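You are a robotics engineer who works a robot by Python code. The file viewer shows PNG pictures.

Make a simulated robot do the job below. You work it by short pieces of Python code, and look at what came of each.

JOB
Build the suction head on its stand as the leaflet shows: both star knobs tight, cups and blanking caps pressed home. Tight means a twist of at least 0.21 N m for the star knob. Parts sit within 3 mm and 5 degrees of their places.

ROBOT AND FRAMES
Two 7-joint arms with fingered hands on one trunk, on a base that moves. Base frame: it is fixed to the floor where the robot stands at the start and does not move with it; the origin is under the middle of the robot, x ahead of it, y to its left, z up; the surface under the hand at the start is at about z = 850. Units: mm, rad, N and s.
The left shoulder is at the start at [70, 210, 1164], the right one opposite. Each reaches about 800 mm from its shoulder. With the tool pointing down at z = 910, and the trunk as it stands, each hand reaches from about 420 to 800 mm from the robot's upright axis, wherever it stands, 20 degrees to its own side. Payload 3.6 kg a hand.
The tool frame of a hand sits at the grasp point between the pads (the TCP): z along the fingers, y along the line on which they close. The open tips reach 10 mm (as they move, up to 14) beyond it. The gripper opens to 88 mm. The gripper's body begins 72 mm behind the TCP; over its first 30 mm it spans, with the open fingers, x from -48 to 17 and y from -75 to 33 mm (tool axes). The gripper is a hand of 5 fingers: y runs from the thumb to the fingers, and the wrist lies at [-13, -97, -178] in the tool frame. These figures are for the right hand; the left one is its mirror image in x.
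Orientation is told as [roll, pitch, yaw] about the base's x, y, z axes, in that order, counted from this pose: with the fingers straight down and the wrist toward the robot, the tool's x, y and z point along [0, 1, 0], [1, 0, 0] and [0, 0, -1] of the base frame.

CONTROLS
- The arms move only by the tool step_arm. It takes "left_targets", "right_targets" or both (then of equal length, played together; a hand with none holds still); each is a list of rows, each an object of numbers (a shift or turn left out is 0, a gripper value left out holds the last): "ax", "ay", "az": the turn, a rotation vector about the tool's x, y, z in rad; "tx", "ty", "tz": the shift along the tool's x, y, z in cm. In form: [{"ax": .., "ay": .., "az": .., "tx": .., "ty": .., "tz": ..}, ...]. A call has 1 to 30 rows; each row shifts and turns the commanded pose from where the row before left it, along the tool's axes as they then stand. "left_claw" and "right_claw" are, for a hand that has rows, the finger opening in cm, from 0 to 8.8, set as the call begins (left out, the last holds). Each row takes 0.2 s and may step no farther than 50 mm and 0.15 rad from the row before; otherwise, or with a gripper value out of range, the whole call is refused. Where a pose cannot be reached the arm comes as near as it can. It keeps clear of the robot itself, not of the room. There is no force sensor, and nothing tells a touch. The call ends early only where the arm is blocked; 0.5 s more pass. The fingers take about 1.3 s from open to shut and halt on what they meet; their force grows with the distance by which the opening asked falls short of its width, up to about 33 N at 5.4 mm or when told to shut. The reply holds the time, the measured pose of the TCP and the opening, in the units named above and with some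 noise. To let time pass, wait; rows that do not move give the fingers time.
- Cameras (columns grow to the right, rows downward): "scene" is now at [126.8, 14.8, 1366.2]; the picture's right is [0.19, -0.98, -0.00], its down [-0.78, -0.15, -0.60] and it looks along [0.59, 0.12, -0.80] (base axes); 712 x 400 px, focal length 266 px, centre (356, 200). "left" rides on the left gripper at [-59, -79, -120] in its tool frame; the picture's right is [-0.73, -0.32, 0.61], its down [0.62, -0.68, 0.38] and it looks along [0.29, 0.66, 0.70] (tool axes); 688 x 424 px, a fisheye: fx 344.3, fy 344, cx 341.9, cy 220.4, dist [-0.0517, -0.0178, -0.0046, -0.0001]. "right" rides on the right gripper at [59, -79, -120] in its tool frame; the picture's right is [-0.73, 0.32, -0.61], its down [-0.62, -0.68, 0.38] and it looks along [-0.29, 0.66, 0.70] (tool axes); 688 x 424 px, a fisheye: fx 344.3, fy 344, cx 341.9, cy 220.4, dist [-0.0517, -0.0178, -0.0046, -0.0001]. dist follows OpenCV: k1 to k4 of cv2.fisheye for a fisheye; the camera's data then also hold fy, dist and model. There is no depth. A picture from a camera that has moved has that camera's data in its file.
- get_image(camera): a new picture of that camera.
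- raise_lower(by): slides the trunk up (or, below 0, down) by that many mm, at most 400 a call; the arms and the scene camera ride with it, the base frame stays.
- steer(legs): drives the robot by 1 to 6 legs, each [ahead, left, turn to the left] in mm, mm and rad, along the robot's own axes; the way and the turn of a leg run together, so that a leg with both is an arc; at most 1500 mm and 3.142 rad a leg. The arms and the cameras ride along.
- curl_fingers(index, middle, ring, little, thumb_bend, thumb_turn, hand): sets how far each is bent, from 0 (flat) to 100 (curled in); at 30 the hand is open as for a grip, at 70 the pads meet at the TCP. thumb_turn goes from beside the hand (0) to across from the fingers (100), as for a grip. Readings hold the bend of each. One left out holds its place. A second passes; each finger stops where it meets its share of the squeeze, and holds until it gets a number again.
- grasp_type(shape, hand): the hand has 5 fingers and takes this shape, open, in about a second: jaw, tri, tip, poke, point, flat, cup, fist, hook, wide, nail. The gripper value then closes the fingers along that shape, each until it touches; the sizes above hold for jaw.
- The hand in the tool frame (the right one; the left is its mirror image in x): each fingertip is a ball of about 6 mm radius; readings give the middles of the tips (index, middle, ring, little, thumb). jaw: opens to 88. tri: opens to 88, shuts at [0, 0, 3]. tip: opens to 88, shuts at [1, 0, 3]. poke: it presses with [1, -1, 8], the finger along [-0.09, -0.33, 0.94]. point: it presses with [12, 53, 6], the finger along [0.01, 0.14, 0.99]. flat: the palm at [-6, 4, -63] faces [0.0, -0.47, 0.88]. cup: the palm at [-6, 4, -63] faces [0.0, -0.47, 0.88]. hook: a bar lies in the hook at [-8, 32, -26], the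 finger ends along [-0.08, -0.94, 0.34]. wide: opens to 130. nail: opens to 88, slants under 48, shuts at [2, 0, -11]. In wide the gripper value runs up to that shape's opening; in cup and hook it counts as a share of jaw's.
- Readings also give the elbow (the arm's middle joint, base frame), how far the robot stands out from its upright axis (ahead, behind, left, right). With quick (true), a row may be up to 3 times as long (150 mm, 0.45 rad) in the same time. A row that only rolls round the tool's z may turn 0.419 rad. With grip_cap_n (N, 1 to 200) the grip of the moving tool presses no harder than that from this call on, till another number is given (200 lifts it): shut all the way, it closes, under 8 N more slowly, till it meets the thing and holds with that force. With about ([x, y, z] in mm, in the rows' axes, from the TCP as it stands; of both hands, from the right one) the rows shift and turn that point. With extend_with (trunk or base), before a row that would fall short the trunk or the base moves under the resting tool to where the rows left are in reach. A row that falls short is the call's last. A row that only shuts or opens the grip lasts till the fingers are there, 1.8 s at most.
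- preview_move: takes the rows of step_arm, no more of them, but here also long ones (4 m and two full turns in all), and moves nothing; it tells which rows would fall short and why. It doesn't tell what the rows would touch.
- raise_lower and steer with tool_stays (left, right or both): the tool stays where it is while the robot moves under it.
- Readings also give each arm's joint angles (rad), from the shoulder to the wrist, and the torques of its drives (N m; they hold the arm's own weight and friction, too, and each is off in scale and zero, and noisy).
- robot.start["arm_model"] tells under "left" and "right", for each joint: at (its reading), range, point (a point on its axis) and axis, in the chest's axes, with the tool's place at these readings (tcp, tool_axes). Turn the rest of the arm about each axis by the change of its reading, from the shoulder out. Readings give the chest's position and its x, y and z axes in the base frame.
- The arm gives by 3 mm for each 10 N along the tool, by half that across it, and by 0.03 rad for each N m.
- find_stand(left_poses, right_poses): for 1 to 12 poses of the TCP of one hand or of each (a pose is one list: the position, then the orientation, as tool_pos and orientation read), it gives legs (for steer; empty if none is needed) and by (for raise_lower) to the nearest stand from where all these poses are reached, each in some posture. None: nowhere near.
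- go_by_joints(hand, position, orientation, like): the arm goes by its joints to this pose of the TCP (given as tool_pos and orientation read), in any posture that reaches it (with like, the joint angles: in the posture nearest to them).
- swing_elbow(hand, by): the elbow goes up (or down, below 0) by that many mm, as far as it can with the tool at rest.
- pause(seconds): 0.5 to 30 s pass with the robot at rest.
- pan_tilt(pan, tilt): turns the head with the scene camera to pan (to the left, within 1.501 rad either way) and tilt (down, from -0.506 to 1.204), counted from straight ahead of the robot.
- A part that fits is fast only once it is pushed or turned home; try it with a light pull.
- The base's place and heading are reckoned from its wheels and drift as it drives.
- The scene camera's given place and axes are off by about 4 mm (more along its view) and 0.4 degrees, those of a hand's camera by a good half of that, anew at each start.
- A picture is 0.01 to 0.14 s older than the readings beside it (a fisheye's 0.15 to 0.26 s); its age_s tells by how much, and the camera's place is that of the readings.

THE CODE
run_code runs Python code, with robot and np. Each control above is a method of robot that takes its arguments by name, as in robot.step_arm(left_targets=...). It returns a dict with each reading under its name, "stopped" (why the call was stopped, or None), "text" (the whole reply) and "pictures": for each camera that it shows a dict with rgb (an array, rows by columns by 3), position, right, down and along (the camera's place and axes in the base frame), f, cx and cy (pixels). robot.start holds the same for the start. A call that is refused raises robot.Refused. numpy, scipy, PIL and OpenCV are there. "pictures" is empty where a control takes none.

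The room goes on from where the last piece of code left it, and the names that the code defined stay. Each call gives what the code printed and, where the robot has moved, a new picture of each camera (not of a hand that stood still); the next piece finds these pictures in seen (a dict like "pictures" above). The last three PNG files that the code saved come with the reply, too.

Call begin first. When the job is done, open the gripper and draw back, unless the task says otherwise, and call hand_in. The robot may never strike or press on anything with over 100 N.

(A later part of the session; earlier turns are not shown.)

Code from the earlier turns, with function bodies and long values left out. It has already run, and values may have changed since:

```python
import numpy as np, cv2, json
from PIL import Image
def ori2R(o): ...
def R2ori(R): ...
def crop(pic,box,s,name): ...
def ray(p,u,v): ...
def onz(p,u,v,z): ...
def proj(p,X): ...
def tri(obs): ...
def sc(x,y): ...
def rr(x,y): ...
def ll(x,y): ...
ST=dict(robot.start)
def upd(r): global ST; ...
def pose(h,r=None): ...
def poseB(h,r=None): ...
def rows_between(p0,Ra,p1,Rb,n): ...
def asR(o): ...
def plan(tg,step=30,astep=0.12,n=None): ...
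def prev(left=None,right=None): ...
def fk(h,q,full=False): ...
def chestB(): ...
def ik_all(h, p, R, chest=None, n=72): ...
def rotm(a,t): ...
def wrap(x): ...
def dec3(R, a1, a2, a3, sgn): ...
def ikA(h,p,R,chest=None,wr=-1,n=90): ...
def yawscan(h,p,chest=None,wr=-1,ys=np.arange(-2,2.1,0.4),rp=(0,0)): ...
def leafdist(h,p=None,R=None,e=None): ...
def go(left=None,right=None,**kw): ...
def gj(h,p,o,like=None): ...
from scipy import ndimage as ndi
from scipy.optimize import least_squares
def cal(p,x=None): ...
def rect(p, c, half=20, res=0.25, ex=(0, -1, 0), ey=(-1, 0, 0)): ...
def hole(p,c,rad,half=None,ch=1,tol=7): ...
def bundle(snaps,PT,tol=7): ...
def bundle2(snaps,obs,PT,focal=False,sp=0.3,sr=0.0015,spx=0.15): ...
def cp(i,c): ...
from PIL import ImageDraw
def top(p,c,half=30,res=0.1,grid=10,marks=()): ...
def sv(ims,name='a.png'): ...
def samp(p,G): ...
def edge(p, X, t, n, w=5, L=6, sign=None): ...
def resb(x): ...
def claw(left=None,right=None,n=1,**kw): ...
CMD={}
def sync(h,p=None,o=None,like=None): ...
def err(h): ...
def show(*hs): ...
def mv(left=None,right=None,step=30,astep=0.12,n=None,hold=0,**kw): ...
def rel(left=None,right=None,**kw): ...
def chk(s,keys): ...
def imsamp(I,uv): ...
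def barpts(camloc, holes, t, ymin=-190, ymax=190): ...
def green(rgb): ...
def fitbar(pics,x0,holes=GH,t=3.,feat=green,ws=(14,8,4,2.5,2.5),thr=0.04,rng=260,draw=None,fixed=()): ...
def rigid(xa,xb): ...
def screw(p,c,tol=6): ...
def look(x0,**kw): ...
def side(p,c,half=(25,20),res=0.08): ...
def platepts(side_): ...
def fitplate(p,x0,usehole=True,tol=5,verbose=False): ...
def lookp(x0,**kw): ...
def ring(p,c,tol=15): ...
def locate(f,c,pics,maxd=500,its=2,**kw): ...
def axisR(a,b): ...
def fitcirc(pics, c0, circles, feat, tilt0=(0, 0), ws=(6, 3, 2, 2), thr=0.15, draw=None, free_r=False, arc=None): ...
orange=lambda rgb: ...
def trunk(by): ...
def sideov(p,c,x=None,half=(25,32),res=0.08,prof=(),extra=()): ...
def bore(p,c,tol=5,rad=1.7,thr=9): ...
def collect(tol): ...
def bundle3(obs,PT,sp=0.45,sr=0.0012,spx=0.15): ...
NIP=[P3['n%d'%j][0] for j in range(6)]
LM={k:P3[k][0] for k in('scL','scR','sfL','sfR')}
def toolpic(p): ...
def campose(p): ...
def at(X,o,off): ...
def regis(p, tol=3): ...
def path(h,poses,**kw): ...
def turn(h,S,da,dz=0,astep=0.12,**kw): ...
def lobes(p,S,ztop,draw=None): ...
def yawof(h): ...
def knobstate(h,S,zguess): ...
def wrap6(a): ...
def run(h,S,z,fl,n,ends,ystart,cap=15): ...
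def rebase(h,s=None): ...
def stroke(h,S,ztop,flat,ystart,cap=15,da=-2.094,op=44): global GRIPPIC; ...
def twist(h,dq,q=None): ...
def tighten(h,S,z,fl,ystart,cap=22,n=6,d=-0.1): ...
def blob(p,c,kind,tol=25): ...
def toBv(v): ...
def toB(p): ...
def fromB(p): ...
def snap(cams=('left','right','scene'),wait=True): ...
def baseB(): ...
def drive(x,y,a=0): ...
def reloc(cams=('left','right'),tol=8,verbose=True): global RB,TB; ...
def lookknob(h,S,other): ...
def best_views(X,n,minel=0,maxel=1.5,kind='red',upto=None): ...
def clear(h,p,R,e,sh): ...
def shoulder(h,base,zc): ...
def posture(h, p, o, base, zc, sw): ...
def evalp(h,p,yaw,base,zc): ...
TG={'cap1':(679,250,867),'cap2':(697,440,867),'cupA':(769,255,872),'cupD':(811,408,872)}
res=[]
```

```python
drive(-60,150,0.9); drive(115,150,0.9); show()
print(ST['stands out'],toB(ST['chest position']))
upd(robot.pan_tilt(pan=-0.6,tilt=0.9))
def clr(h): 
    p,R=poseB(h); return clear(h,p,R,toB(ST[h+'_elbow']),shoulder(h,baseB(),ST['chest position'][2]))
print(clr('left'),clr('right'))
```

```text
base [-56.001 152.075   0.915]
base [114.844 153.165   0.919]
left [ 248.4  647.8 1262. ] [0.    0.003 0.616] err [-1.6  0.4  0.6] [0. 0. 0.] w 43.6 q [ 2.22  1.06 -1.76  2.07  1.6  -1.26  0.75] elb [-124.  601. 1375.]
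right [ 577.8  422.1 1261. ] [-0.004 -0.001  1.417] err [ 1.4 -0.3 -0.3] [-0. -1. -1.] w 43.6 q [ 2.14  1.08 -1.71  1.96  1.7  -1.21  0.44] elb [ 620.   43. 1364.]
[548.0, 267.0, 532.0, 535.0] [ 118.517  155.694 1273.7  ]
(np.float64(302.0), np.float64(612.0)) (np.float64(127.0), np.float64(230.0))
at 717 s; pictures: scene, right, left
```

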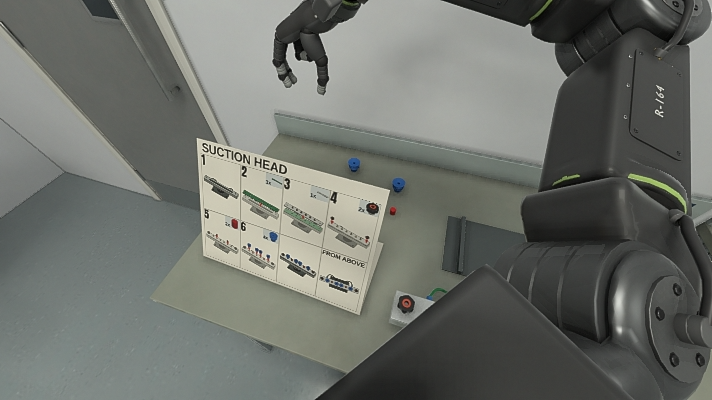

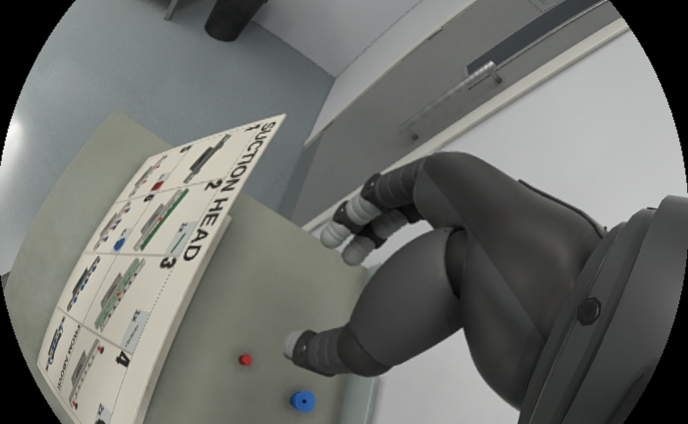

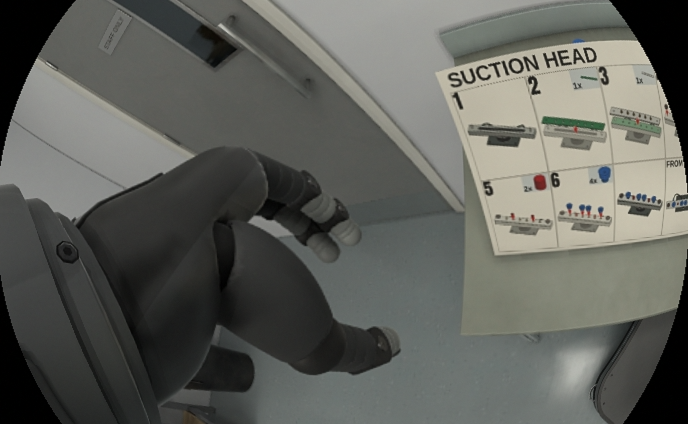

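```python
s=snap(('right',)); p=cal(s['right']); print(onz(p,245,359,865),onz(p,304,401,880))
for P_,y in[((700,420,1230),1.6),((720,420,1130),1.7),((715,425,1030),1.75),((705,430,950),1.75)]:
    mv(right=(P_,[0,0,y]),step=25); show('right'); print(clr('right'))
    if clr('right')[0]<35: break
```

```text
[694.784 453.548 865.   ] [810.108 418.397 880.   ]
right [ 701.5  422.2 1229.4] [-0.    -0.001  1.599] err [ 1.5  2.2 -0.6] [ 1.  0. -1.] w 43.6 q [ 1.94  1.08 -1.66  1.51  1.88 -1.19 -0.25] elb [ 626.   54. 1332.]
(np.float64(174.0), np.float64(148.0))
right [ 721.9  420.6 1127.3] [-0.001  0.002  1.702] err [ 1.9  0.6 -2.7] [-2. -1.  2.] w 43.6 q [ 1.72  1.1  -1.69  1.46  1.93 -1.02 -0.5 ] elb [ 630.   55. 1295.]
(np.float64(155.0), np.float64(118.0))
right [ 715.7  423.2 1030.9] [ 0.006 -0.003  1.749] err [ 0.7 -1.8  0.9] [ 2.  6. -1.] w 43.6 q [ 1.53  1.08 -1.72  1.44  1.96 -0.82 -0.65] elb [ 632.   64. 1267.]
(np.float64(100.0), np.float64(118.0))
right [706.5 430.7 948. ] [ 0.006 -0.005  1.749] err [ 1.5  0.7 -2. ] [ 4.  7. -1.] w 43.6 q [ 1.4   1.   -1.79  1.36  2.01 -0.65 -0.74] elb [ 633.   84. 1233.]
(np.float64(87.0), np.float64(127.0))
at 725 s; pictures: scene, right
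```

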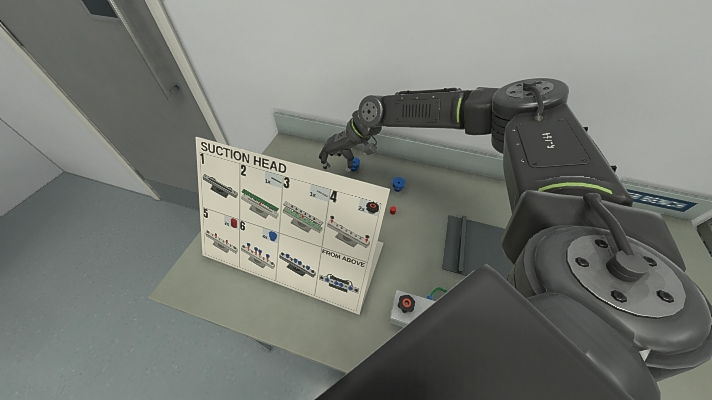

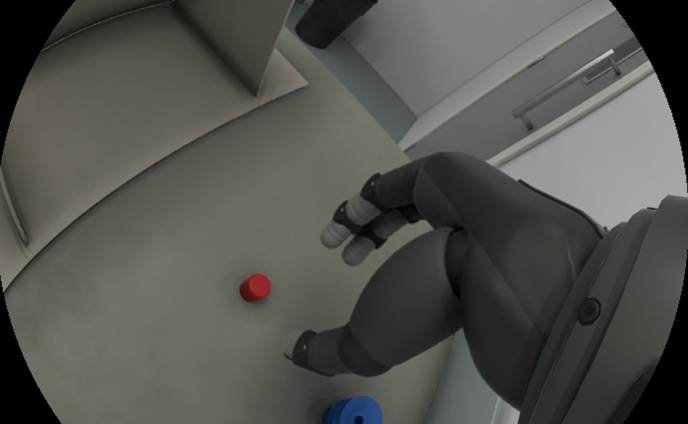

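```python
redf=lambda rgb: rgb[...,0].astype(float)-0.8*rgb[...,1]
def capon(p,c,tol=25):
    h=blob(p,np.array(c)-[0,0,9],'red',tol); o,d=ray(p,*proj(p,h[0])); g=o+d*(c[2]-9-o[2])/d[2]+[0,0,9]
    x,q=fitcirc([p],g,[(8.0,0,1)],redf,free_r='z',ws=(4,3,2,2)); return x,q
s=snap(('right',)); rebase('right',s); x,q=capon(cal(s['right']),(695,452,868.5)); print(x,q); C=x[:3]
cg=np.array([0,-1.0,-2.0])
mv(right=at(C+[0,0,30],[0,0,1.75],cg),step=15,right_claw=3.4); show('right'); print(ST['right_fingertips'],clr('right'))
s=snap(('right',)); rebase('right',s); x,q=capon(cal(s['right']),C); print(x,q); C=x[:3]
mv(right=at(C,[0,0,1.75],cg),step=7); show('right'); print(clr('right'))
s=snap(('right',)); x,q=capon(cal(s['right']),C); P,R=campose(s['right']); print(x,q,R.T@(x[:3]-P))
crop(s['right'],(260,200,420,380),5,'a.png')
```

```text
[697.08  453.426 868.5     0.023  -0.032   0.027] (67, np.float64(0.1))
right [696.8 452.5 895.6] [-0.006  0.004  1.748] err [-0.1 -1.9 -0.9] [-3. -7. -2.] w 32.8 q [ 1.29  0.88 -1.78  1.23  2.03 -0.56 -0.8 ] elb [ 626.  112. 1205.]
[[6.7, 23.3, 2.9], [-7.4, 23.1, 2.9], [-21.1, -5.6, -46.2], [-30.3, -7.2, -51.6], [0.4, -24.0, 2.9]] (np.float64(84.0), np.float64(139.0))
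[696.553 454.271 868.5     0.032  -0.023   0.039] (62, np.float64(0.1))
right [697.9 455.2 868.9] [ 0.    -0.004  1.755] err [ 1.6 -0.   2.4] [4. 1. 5.] w 32.8 q [ 1.2   0.83 -1.72  1.13  2.08 -0.57 -0.91] elb [ 618.  125. 1187.]
(np.float64(73.0), np.float64(136.0))
[695.679 453.919 868.5     0.008  -0.035   0.051] (65, np.float64(0.1)) [ 0.644 -0.904  0.228]
at 729 s; pictures: scene, right, a.png
```

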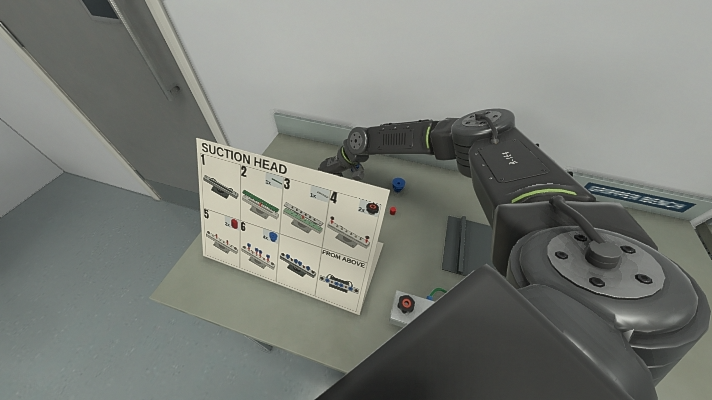

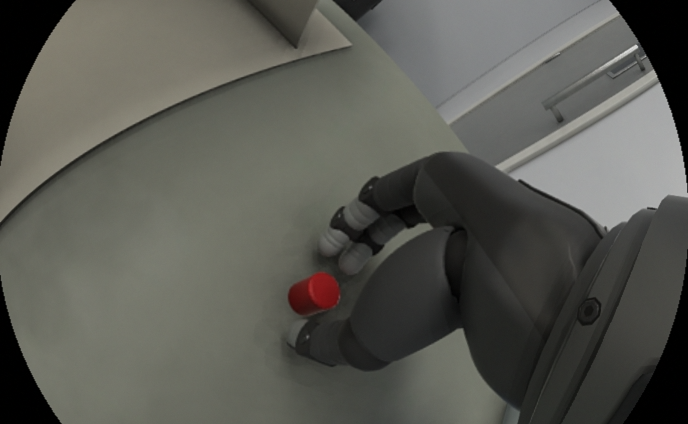

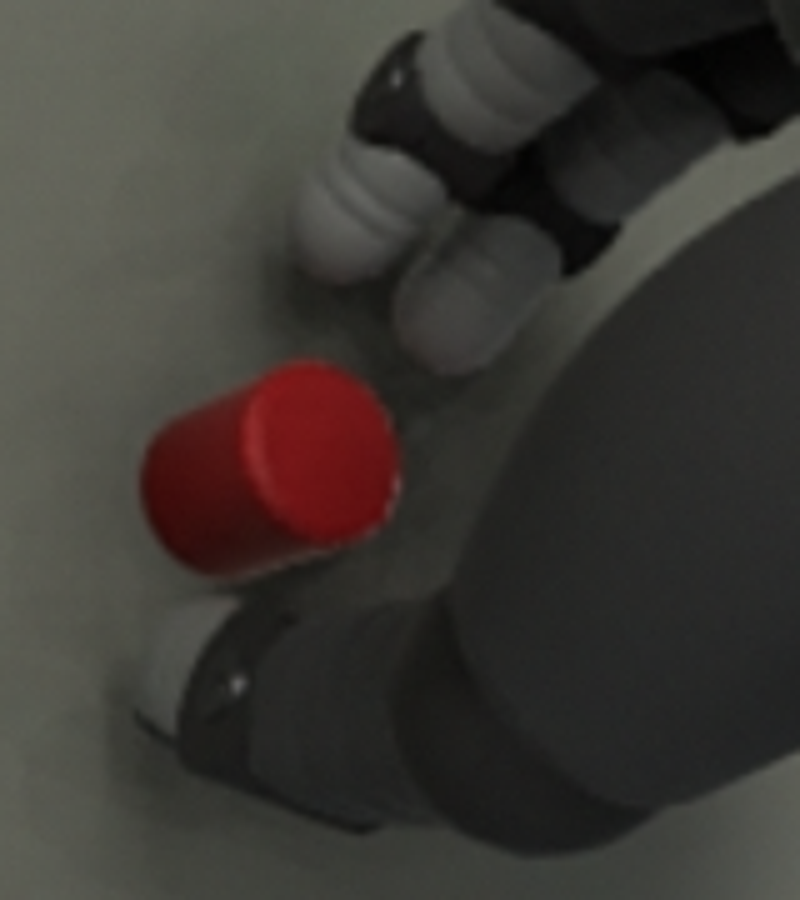

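```python
rel(right=(-0.6,0,-2.7)); claw(right=0,grip_cap_n=9); print(ST['right_width'],ST['right_fingertips'])
rel(right=(0,0,25),step=7); print(ST['right_width'],ST['right_fingertips'])
s=snap(('right',)); x,q=fitcirc([toolpic(s['right'])],np.array([0,-1,-2.5]),[(8.4,0,1)],redf,ws=(5,3,2,2)); print(x,q)
crop(s['right'],(260,200,420,380),5,'a.png')
```

```text
11.1 [[6.9, 10.5, 3.2], [-6.9, 10.4, 3.3], [-21.2, -5.9, -48.0], [-30.9, -6.8, -53.3], [0.0, -12.5, 1.7]]
9.6 [[8.2, 10.5, 3.2], [-7.0, 10.3, 4.0], [-21.5, -4.8, -53.5], [-31.1, -6.1, -58.0], [-0.1, -11.5, 3.0]]
[ 26.628 -38.188 -53.921  -0.422   0.469   0.   ] (30, np.float64(0.18))
at 733 s; pictures: scene, right, a.png
```

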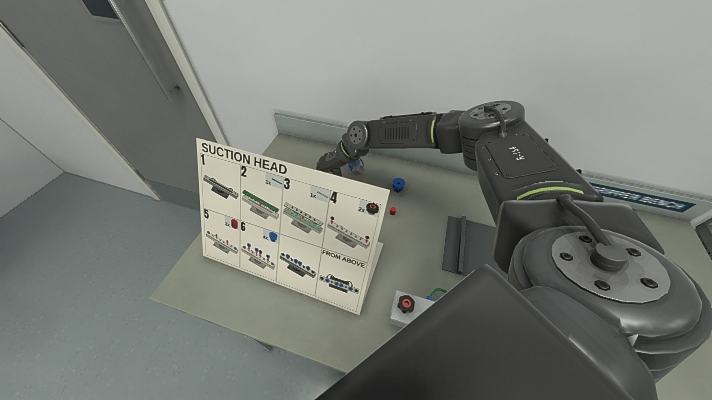

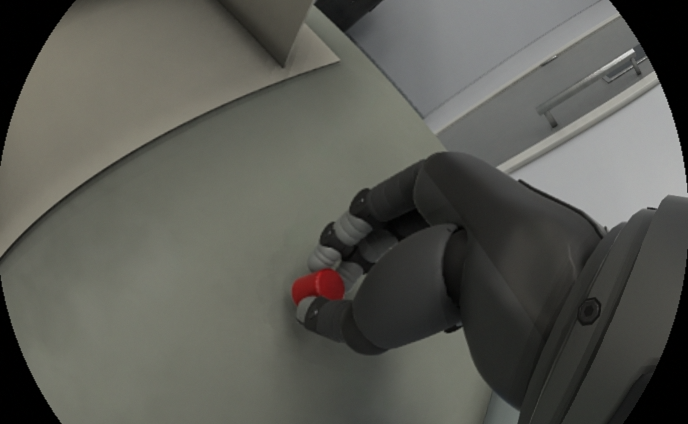

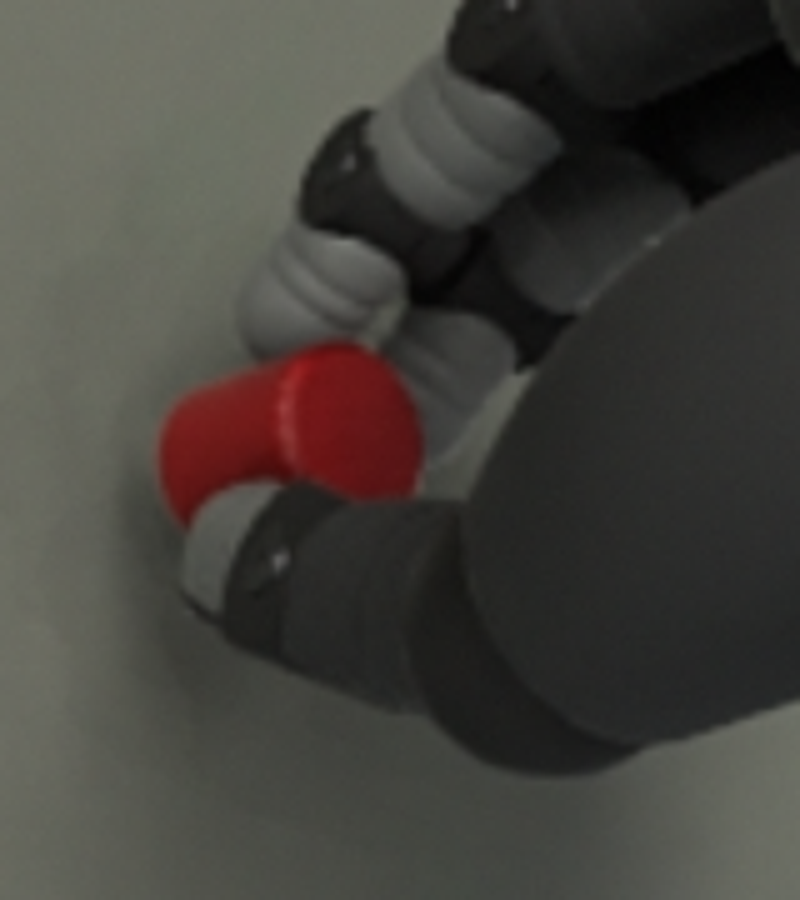

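```python
def out_of_pocket():
    for P_,y in[((715,425,1030),1.75),((720,420,1130),1.7),((700,420,1230),1.6),((590,410,1260),1.42)]:
        mv(right=(P_,[0,0,y]),step=25)
        if clr('right')[0]<35: raise RuntimeError('close')
def to_front(by=40):
    drive(-66,by,0.9); drive(-66,by,0); upd(robot.pan_tilt(pan=0,tilt=0.92))
    mv(left=((400,190,1150),[0,0,-0.3]),right=((400,-110,1150),[0,0,0.3]),step=30)
    s=snap(('scene',)); return s
out_of_pocket(); s=to_front(); show()
p=cal(s['scene']); im=Image.fromarray(p['rgb']); d=ImageDraw.Draw(im)
for X in NIP+list(LM.values()):
    u,v=proj(p,X); d.ellipse([u-1,v-1,u+1,v+1],fill='magenta')
im.crop((250,170,500,290)).resize((1250,600),Image.BICUBIC).save('a.png')
```

```text
base [-68.845  33.584   0.929]
base [-64.329  44.543   0.018]
left [ 401.3  191.1 1151.3] [ 0.001  0.002 -0.298] err [1.3 1.1 1.3] [2. 2. 2.] w 43.6 q [ 2.01  0.96 -1.88  2.24  1.24 -1.1   1.08] elb [ 178.  494. 1357.]
right [ 400.2 -108.2 1148.5] [ 0.001 -0.002  0.301] err [ 0.2  1.8 -1.5] [ 2. -2.  1.] w 10.3 q [ 1.91  1.05 -1.77  2.28  1.21 -1.17  1.05] elb [ 182. -415. 1334.]
at 750 s; pictures: scene, right, left, a.png
```

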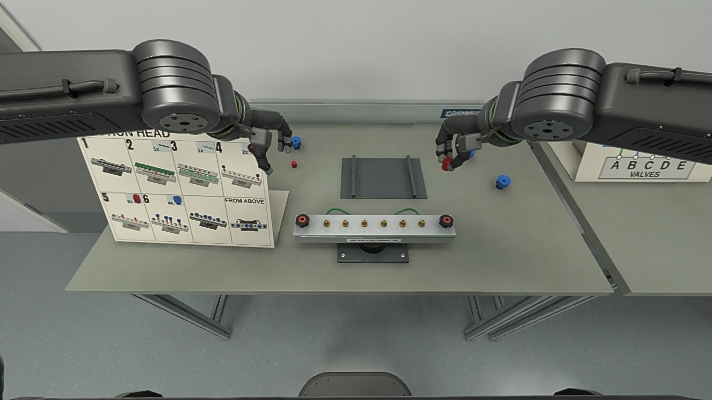

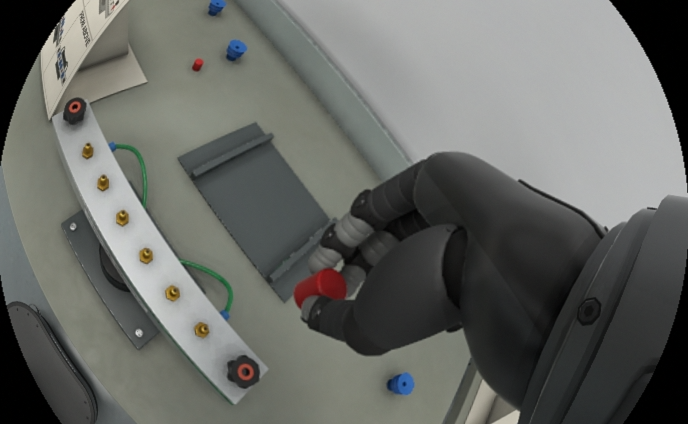

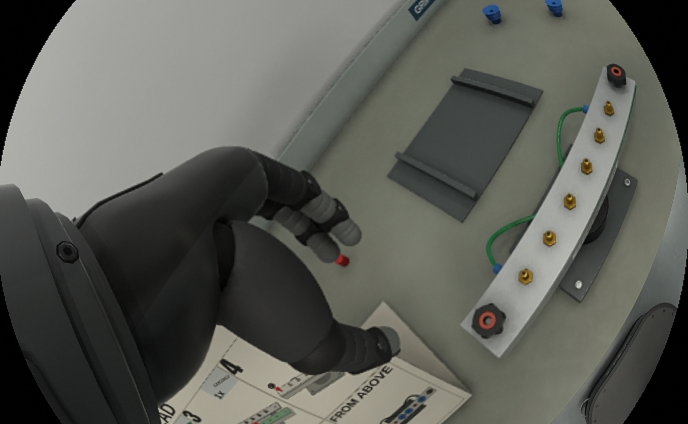

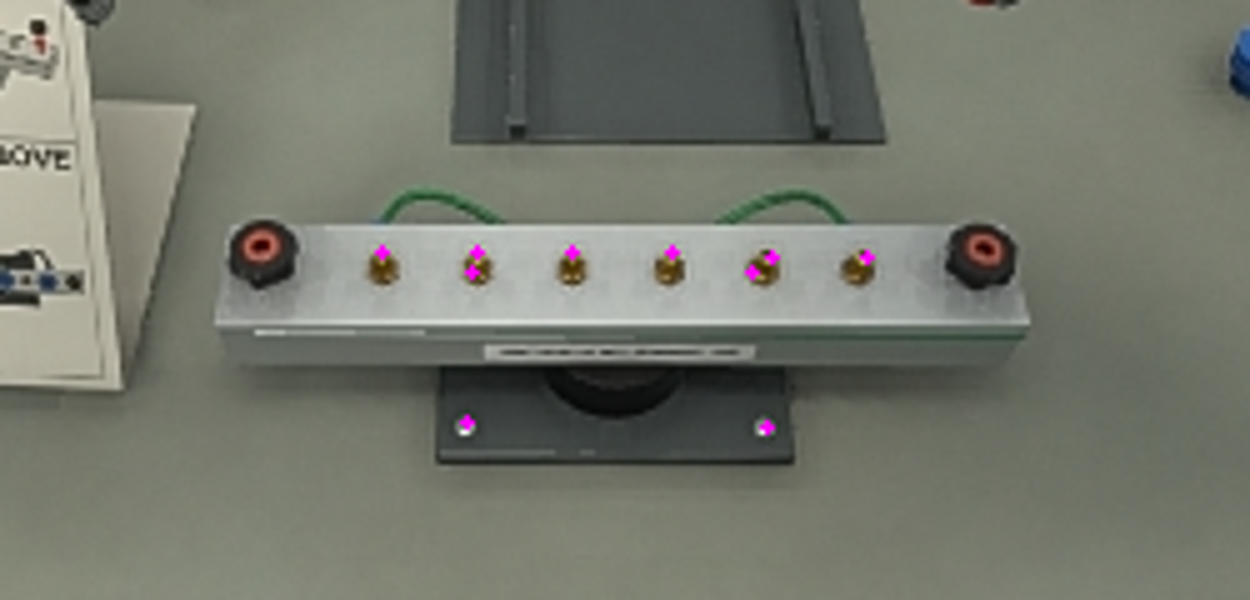

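```python
from scipy.spatial import ConvexHull
def redm(rgb):
    f=rgb.astype(float); return np.clip((f[...,0]-np.maximum(f[...,1],f[...,2]))/(f[...,0]*0.35+35),-0.2,1.0)
def bluem(rgb):
    f=rgb.astype(float); return np.clip((f[...,2]-f[...,0])/(f[...,2]*0.5+15),-0.2,1.0)
CAPP=[(7.2,0),(8.1,-0.9),(8.1,-17.3),(7.6,-18)]
def silpts(p,x,prof,convex=True):
    a=np.arange(0,6.28,0.08); Lc=np.vstack([np.c_[r*np.cos(a),r*np.sin(a),np.full(len(a),dz)] for r,dz in prof])
    uv=proj(p,x[:3]+Lc@axisR(x[3],x[4]).T); hv=ConvexHull(uv).vertices; P=[];N=[]
    for i,j in zip(hv,np.roll(hv,-1)):
        t=uv[j]-uv[i]; L=np.linalg.norm(t); k=max(1,int(L/0.9))
        for f in (np.arange(k)+0.5)/k: P.append(Lc[i]*(1-f)+Lc[j]*f); N.append([t[1]/L,-t[0]/L])
    return np.array(P),np.array(N)
def fitsil(pics,x0,prof,feat,ws=(7,4,2.5,2,1.5),thr=0.12,draw=None,prior=(0.02,0.02,0.02,1,1)):
    x=np.array(x0,float); Fs=[feat(p['rgb']) for p in pics]
    for w in ws:
        M=[]
        for p,I in zip(pics,Fs):
            P,n=silpts(p,x,prof); uv=proj(p,x[:3]+P@axisR(x[3],x[4]).T); s=np.arange(-w,w+.01,0.05)
            v=imsamp(I,uv[:,None]+s[None,:,None]*n[:,None]); g=-ndi.gaussian_filter1d(v,12,axis=1,order=1,mode='nearest')*20
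            i=g.argmax(1); ok=(g.max(1)>thr)&(i>3)&(i<len(s)-4); M.append((p,P[ok],uv[ok]+s[i][ok,None]*n[ok],n[ok]))
        def res(x): return np.concatenate([((proj(p,x[:3]+P@axisR(x[3],x[4]).T)-uv)*n).sum(1) for p,P,uv,n in M]+[(x-x0)*prior])
        o=least_squares(res,x,loss='cauchy',f_scale=max(0.3,w/8),x_scale=[1,1,1,.05,.05]); x=o.x
    if draw:
        ims=[]
        for p,P,uv,n in M:
            Pa,_=silpts(p,x,prof); U=proj(p,x[:3]+Pa@axisR(x[3],x[4]).T); hw=int(max(40,np.ptp(U,axis=0).max()*0.7)); k=600/(2*hw)
            u0,v0=np.round(U.mean(0)).astype(int); im=Image.fromarray(p['rgb']).crop((u0-hw,v0-hw,u0+hw,v0+hw)).resize((600,600),Image.BICUBIC); d=ImageDraw.Draw(im)
            for u,v in (U-[u0-hw,v0-hw]+.5)*k: d.ellipse([u-1,v-1,u+1,v+1],fill='yellow')
            ims.append(np.array(im))
        sv(ims,draw)
    return x,([len(m[1]) for m in M],np.median(abs(o.fun)).round(2))
mv(left=((400,150,1030),[0,0,-0.3]),right=((400,-90,1030),[0,0,0.1]),step=25); reloc()
N=NIP[4]
mv(right=at(N+[0,0,18+15],[0,0,0.0],cg),left=((455,100,1000),[0,0,-1.3]),step=20); show()
def lookcap(h,N,other,off,prof=CAPP,feat=redm,H=18,tilt=(0,0),draw='b.png',**kw):
    s=snap((h,other)); p=regis(s[h]); po=regis(s[other]); P,R=campose(s[h])
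    x,q=fitsil([p,po],np.r_[P+R@off,tilt],prof,feat,draw=draw,**kw); ax=axisR(x[3],x[4])[:,2]; bot=x[:3]-H*ax
    print('top-nip',(x[:3]-N).round(2),'bot-nip',(bot-N).round(2),'tilt',x[3:5],q,p['n'],po['n'],'in hand',(R.T@(x[:3]-P)).round(1))
    sv([sideov(pp,N+[0,0,8],x,half=(25,30),res=0.08,prof=[prof[0],prof[-1]],extra=[(N,1.7),(N-[0,0,13],3.75)]) for pp in(po,p)])
    return x,bot,R.T@(x[:3]-P)
x,bot,off=lookcap('right',N,'left',cg)
```

```text
reloc [0.391 2.059 0.009] 15 max res 1.4
left [455.7 100.  998.9] [-0.004  0.002 -1.296] err [ 0.7 -0.  -1.1] [1. 4. 4.] w 43.6 q [ 1.63  0.61 -1.96  1.64  1.9  -0.61 -0.48] elb [ 268.  413. 1280.]
right [404.8 -62.3 987.1] [ 0.     0.    -0.002] err [ 2.7 -0.2  1. ] [ 0.  0. -2.] w 8.6 q [ 1.53  0.74 -1.92  2.18  0.65 -1.29  1.69] elb [ 254. -348. 1258.]
top-nip [ 3.23  2.29 36.99] bot-nip [ 0.53  2.85 19.2 ] tilt [0.031 0.151] ([92, 114], np.float64(0.23)) 7 6 in hand [ 3.   0.8 -4.3]
at 755 s; pictures: scene, right, left, b.png, a.png
```

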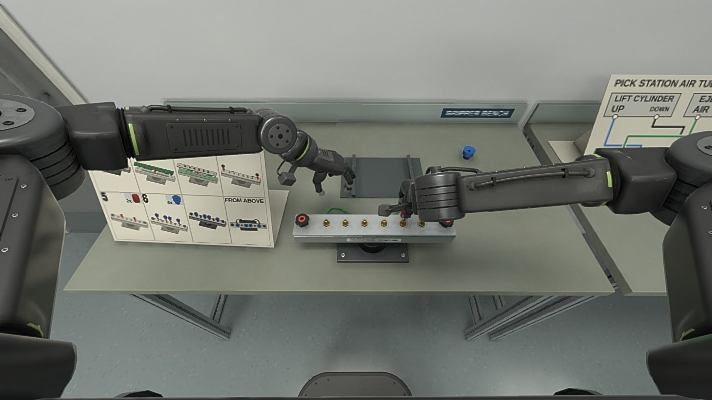

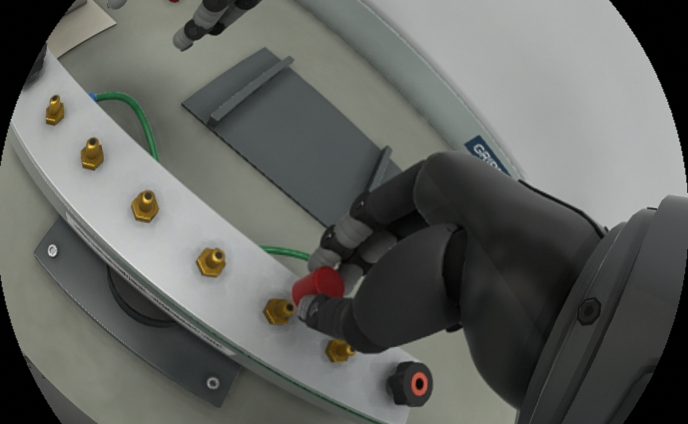

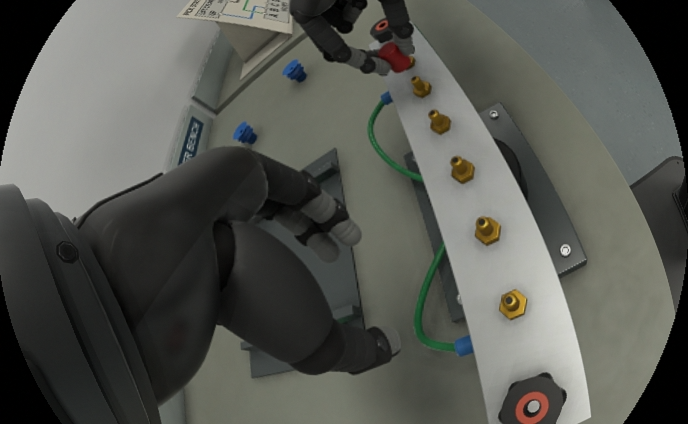

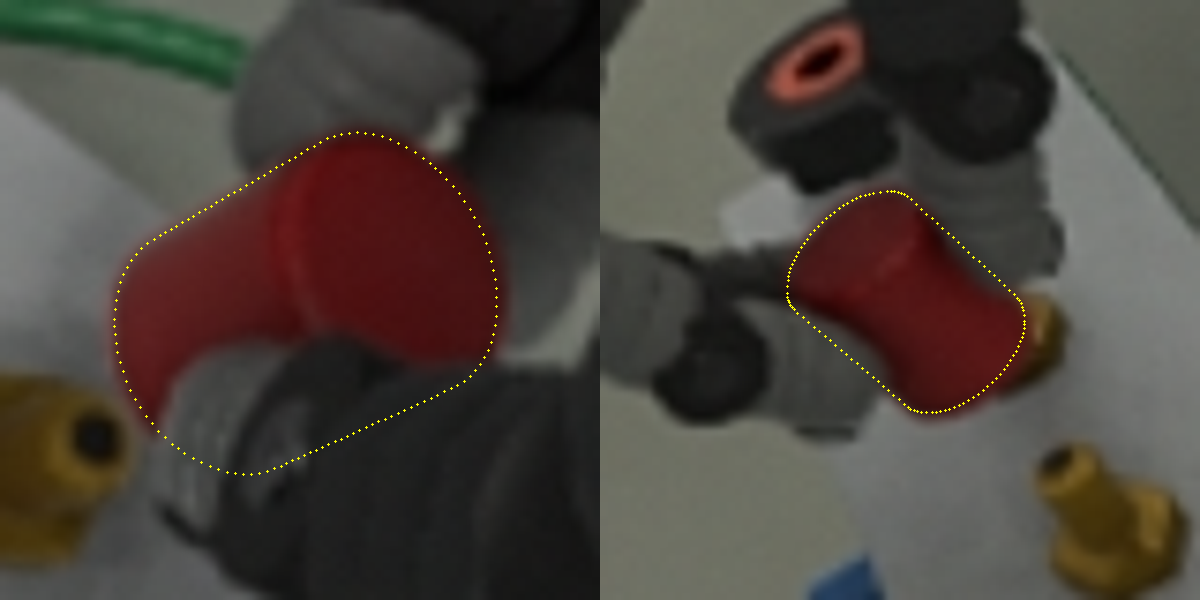

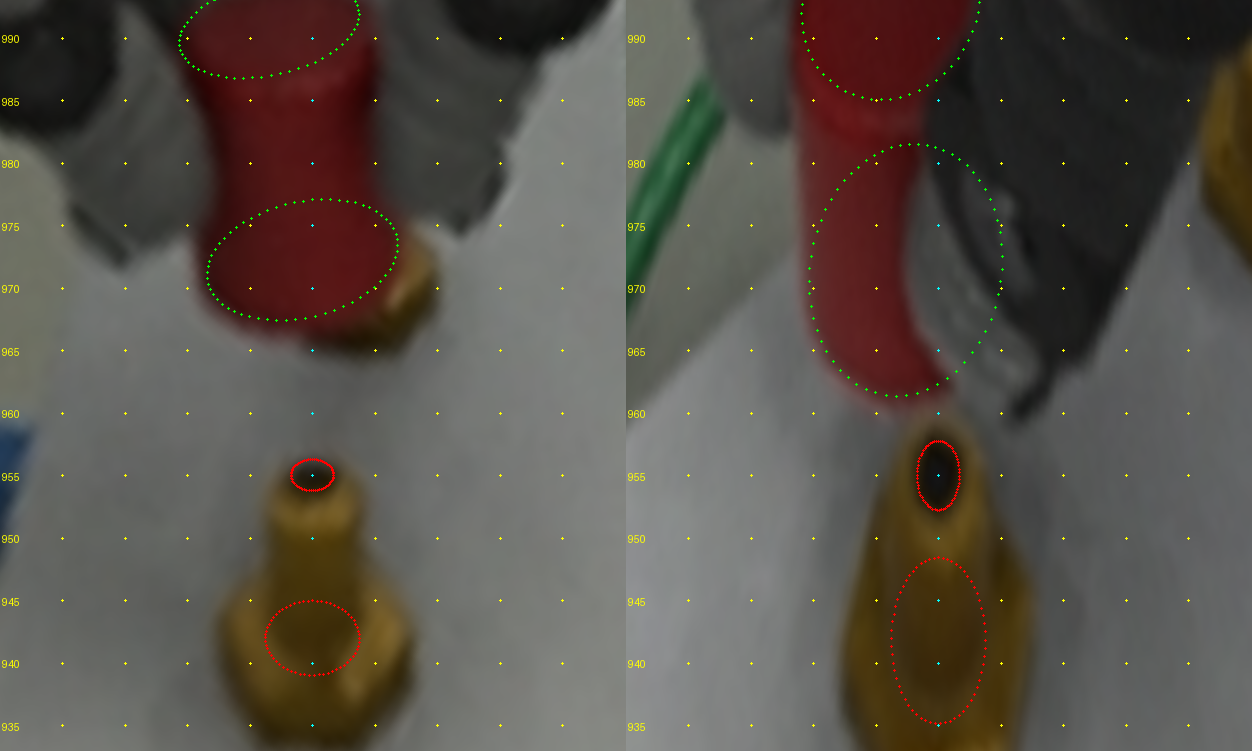

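```python
CAPH=19.0; CAPP=[(7.4,0),(8.3,-0.9),(8.3,-18.3),(7.8,-19)]
def align(h,x,H,target,gain=1.0,rot=True,**kw):
    Rt=axisR(x[3]*gain,x[4]*gain).T if rot else np.eye(3); bot=x[:3]-H*axisR(x[3],x[4])[:,2]
    p,R=CMD[h]; return mv(**{h:(Rt@(p-bot)+target,Rt@R)},step=6,**kw)
x,bot,off=lookcap('right',N,'left',off,prof=CAPP,H=CAPH,tilt=x[3:5])
align('right',x,CAPH,N+[0,0,5]); x,bot,off=lookcap('right',N,'left',off,prof=CAPP,H=CAPH)
align('right',x,CAPH,N+[0,0,2],gain=0.7); x,bot,off=lookcap('right',N,'left',off,prof=CAPP,H=CAPH); show('right')
```

```text
top-nip [ 3.22  2.01 37.  ] bot-nip [ 0.86  2.25 18.15] tilt [0.013 0.124] ([92, 115], np.float64(0.19)) 7 7 in hand [ 2.7  0.9 -4.2]
top-nip [-0.54  0.68 24.08] bot-nip [-0.17  0.38  5.08] tilt [-0.016 -0.019] ([87, 109], np.float64(0.16)) 6 5 in hand [ 0.6  0.4 -5.7]
top-nip [ 0.4  -0.16 21.17] bot-nip [ 0.48 -0.1   2.18] tilt [ 0.003 -0.004] ([87, 109], np.float64(0.16)) 6 5 in hand [ 1.2  1.1 -5.5]
right [401.3 -62.9 971.3] [ 0.001 -0.114 -0.001] err [1.4 1.8 1.5] [ 3. -3.  0.] w 7.3 q [ 1.46  0.74 -1.96  2.22  0.42 -1.34  1.79] elb [ 255. -348. 1239.]
at 759 s; pictures: scene, right, b.png, a.png
```

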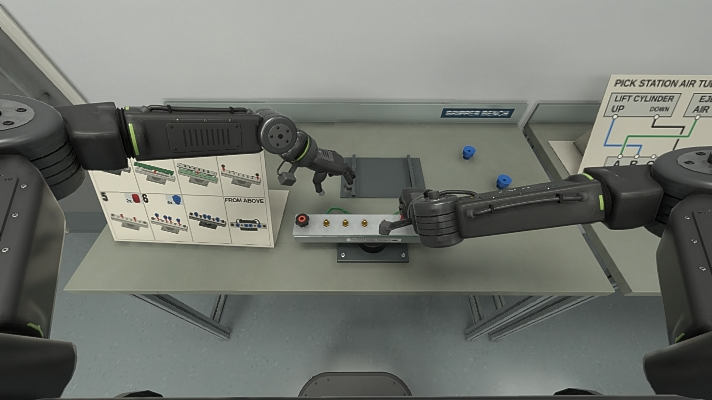

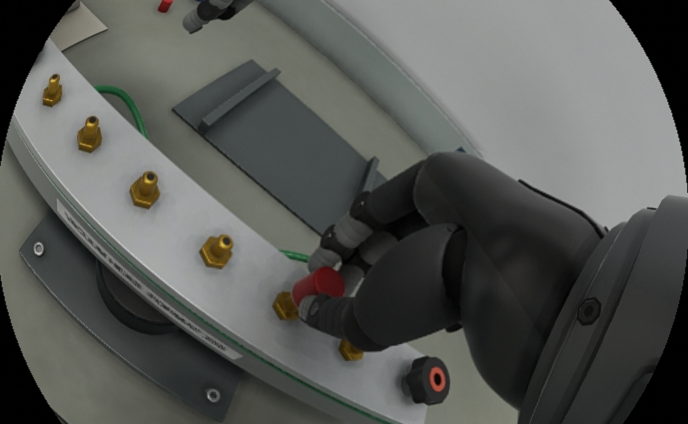

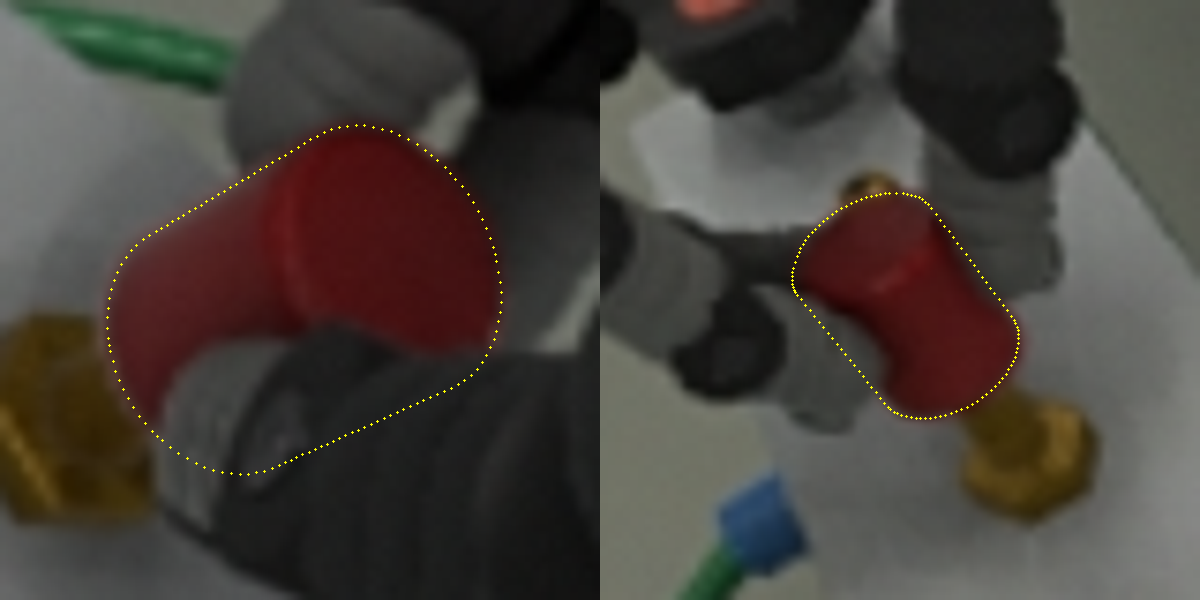

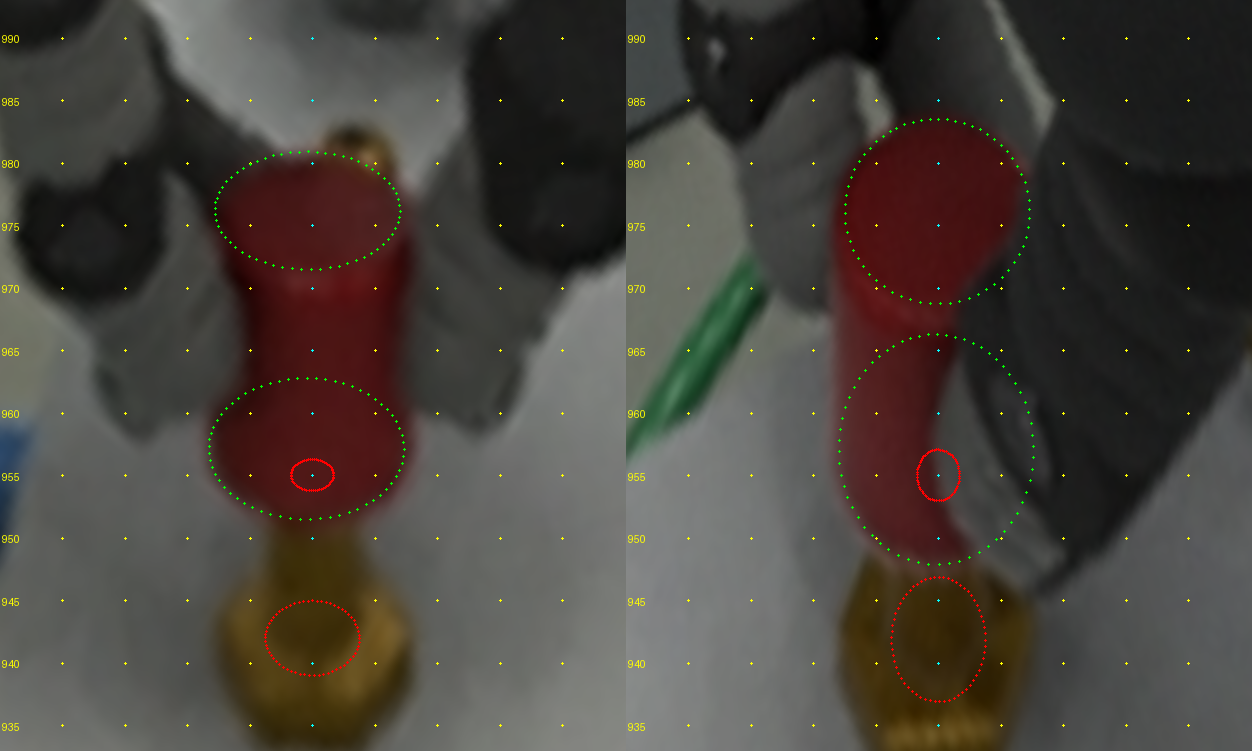

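```python
rel(right=(-0.3,0,-6),step=2); x,bot,off=lookcap('right',N,'left',off,prof=CAPP,H=CAPH); show('right')
for i in range(3):
    rel(right=(0,0,-3),step=1.5); zb=bot[2]; x,bot,off=lookcap('right',N,'left',off,prof=CAPP,H=CAPH); print(err('right')[0].round(1),ST['right_width'])
    if zb-bot[2]<1.0: break
```

```text
top-nip [ 1.33 -1.43 14.34] bot-nip [ 0.06  0.3  -4.54] tilt [0.092 0.067] ([97, 107], np.float64(0.16)) 5 6 in hand [ 1.   1.4 -6.2]
right [402.1 -64.6 963.9] [-0.001 -0.114 -0.001] err [2.4 0.1 0.1] [ 1. -3. -0.] w 7.6 q [ 1.46  0.73 -2.    2.2   0.4  -1.33  1.81] elb [ 253. -348. 1238.]
top-nip [ 0.49 -1.97 11.08] bot-nip [-0.05  0.35 -7.77] tilt [0.123 0.028] ([90, 99], np.float64(0.17)) 5 5 in hand [ 0.3  2.7 -5.2]
[ 0.5  0.3 -0.8] 5.2
top-nip [-2.63  3.88 10.45] bot-nip [ 0.83 -0.46 -7.72] tilt [-0.232 -0.185] ([63, 78], np.float64(0.21)) 5 6 in hand [ 9.7 -1.8 -6. ]
[ 1.5 -3.8  3. ] 2.5
at 763 s; pictures: scene, right, b.png, a.png
```

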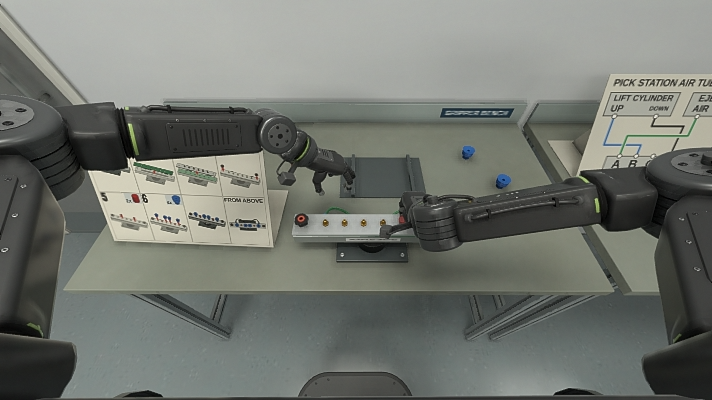

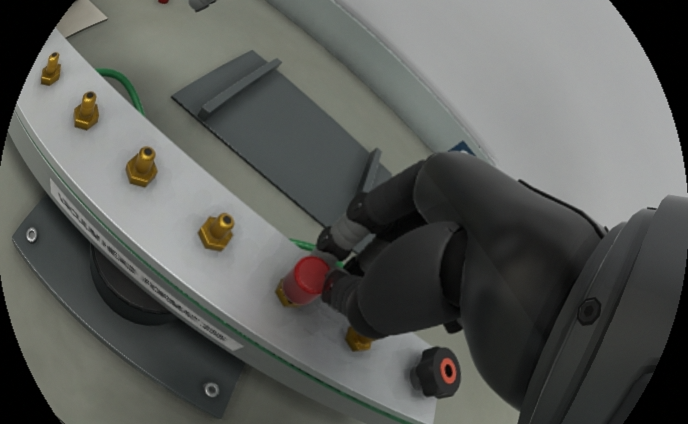

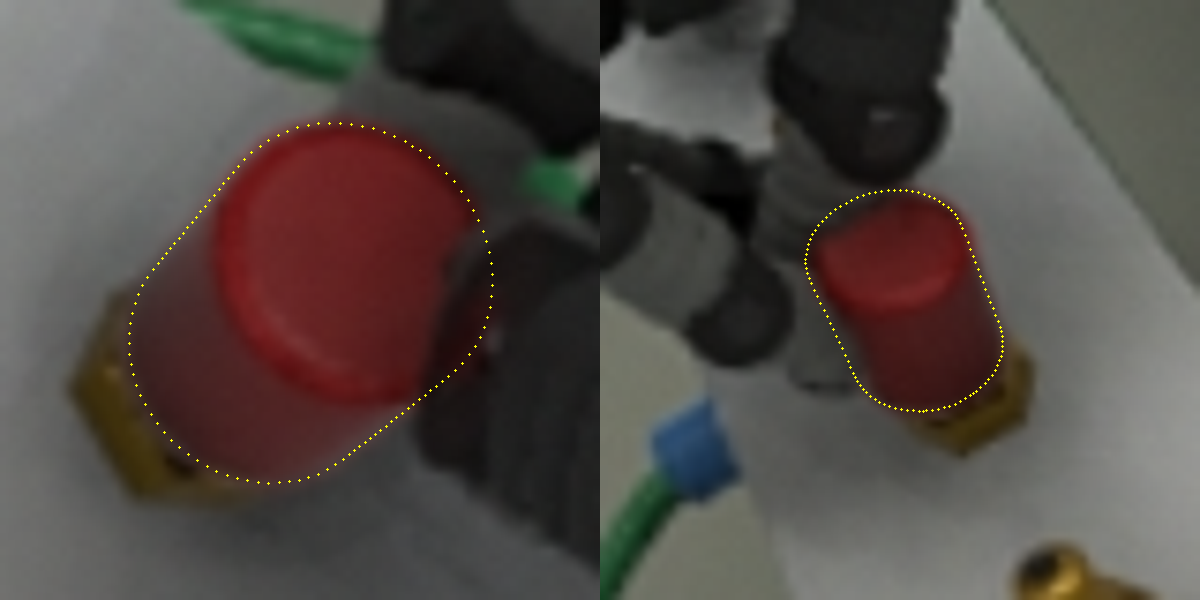

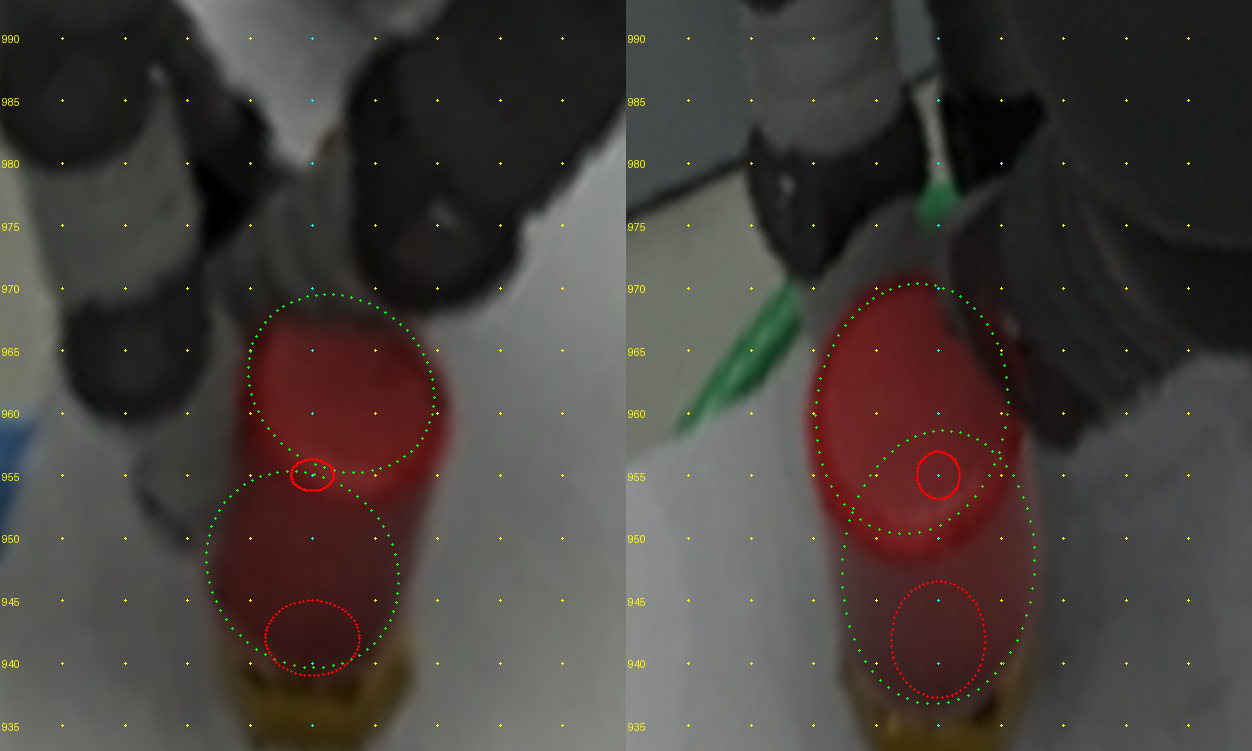

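```python
rel(right=(1,-9,2),step=3); rel(right=(0,-3,28),step=8)
def lookpart(N,prof=CAPP,H=CAPH,feat=redm,dz=10,tilt=(0,0),cams=('right','left'),**kw):
    s=snap(cams); ps=[regis(s[c]) for c in cams]
    x,q=fitsil(ps,np.r_[N+[0,0,dz],tilt],prof,feat,draw='b.png',**kw); bot=x[:3]-H*axisR(x[3],x[4])[:,2]
    print('top-nip',(x[:3]-N).round(2),'bot-nip',(bot-N).round(2),'tilt',x[3:5],q,[p['n'] for p in ps])
    sv([sideov(pp,N+[0,0,3],x,half=(25,30),res=0.08,prof=[prof[0],prof[-1]],extra=[(N,1.7),(N-[0,0,13],3.75)]) for pp in ps]); return x
x=lookpart(N); print(ST['right_fingertips'])
```

```text
top-nip [-0.09  0.11  7.55] bot-nip [  0.14   0.04 -11.45] tilt [-0.004 -0.012] ([119, 120], np.float64(0.18)) [6, 6]
[[7.5, 3.1, 1.6], [-7.5, -2.1, -0.4], [-22.2, -4.3, -54.7], [-31.0, -5.1, -58.6], [0.5, 4.9, -1.9]]
at 767 s; pictures: scene, right, b.png, a.png
```

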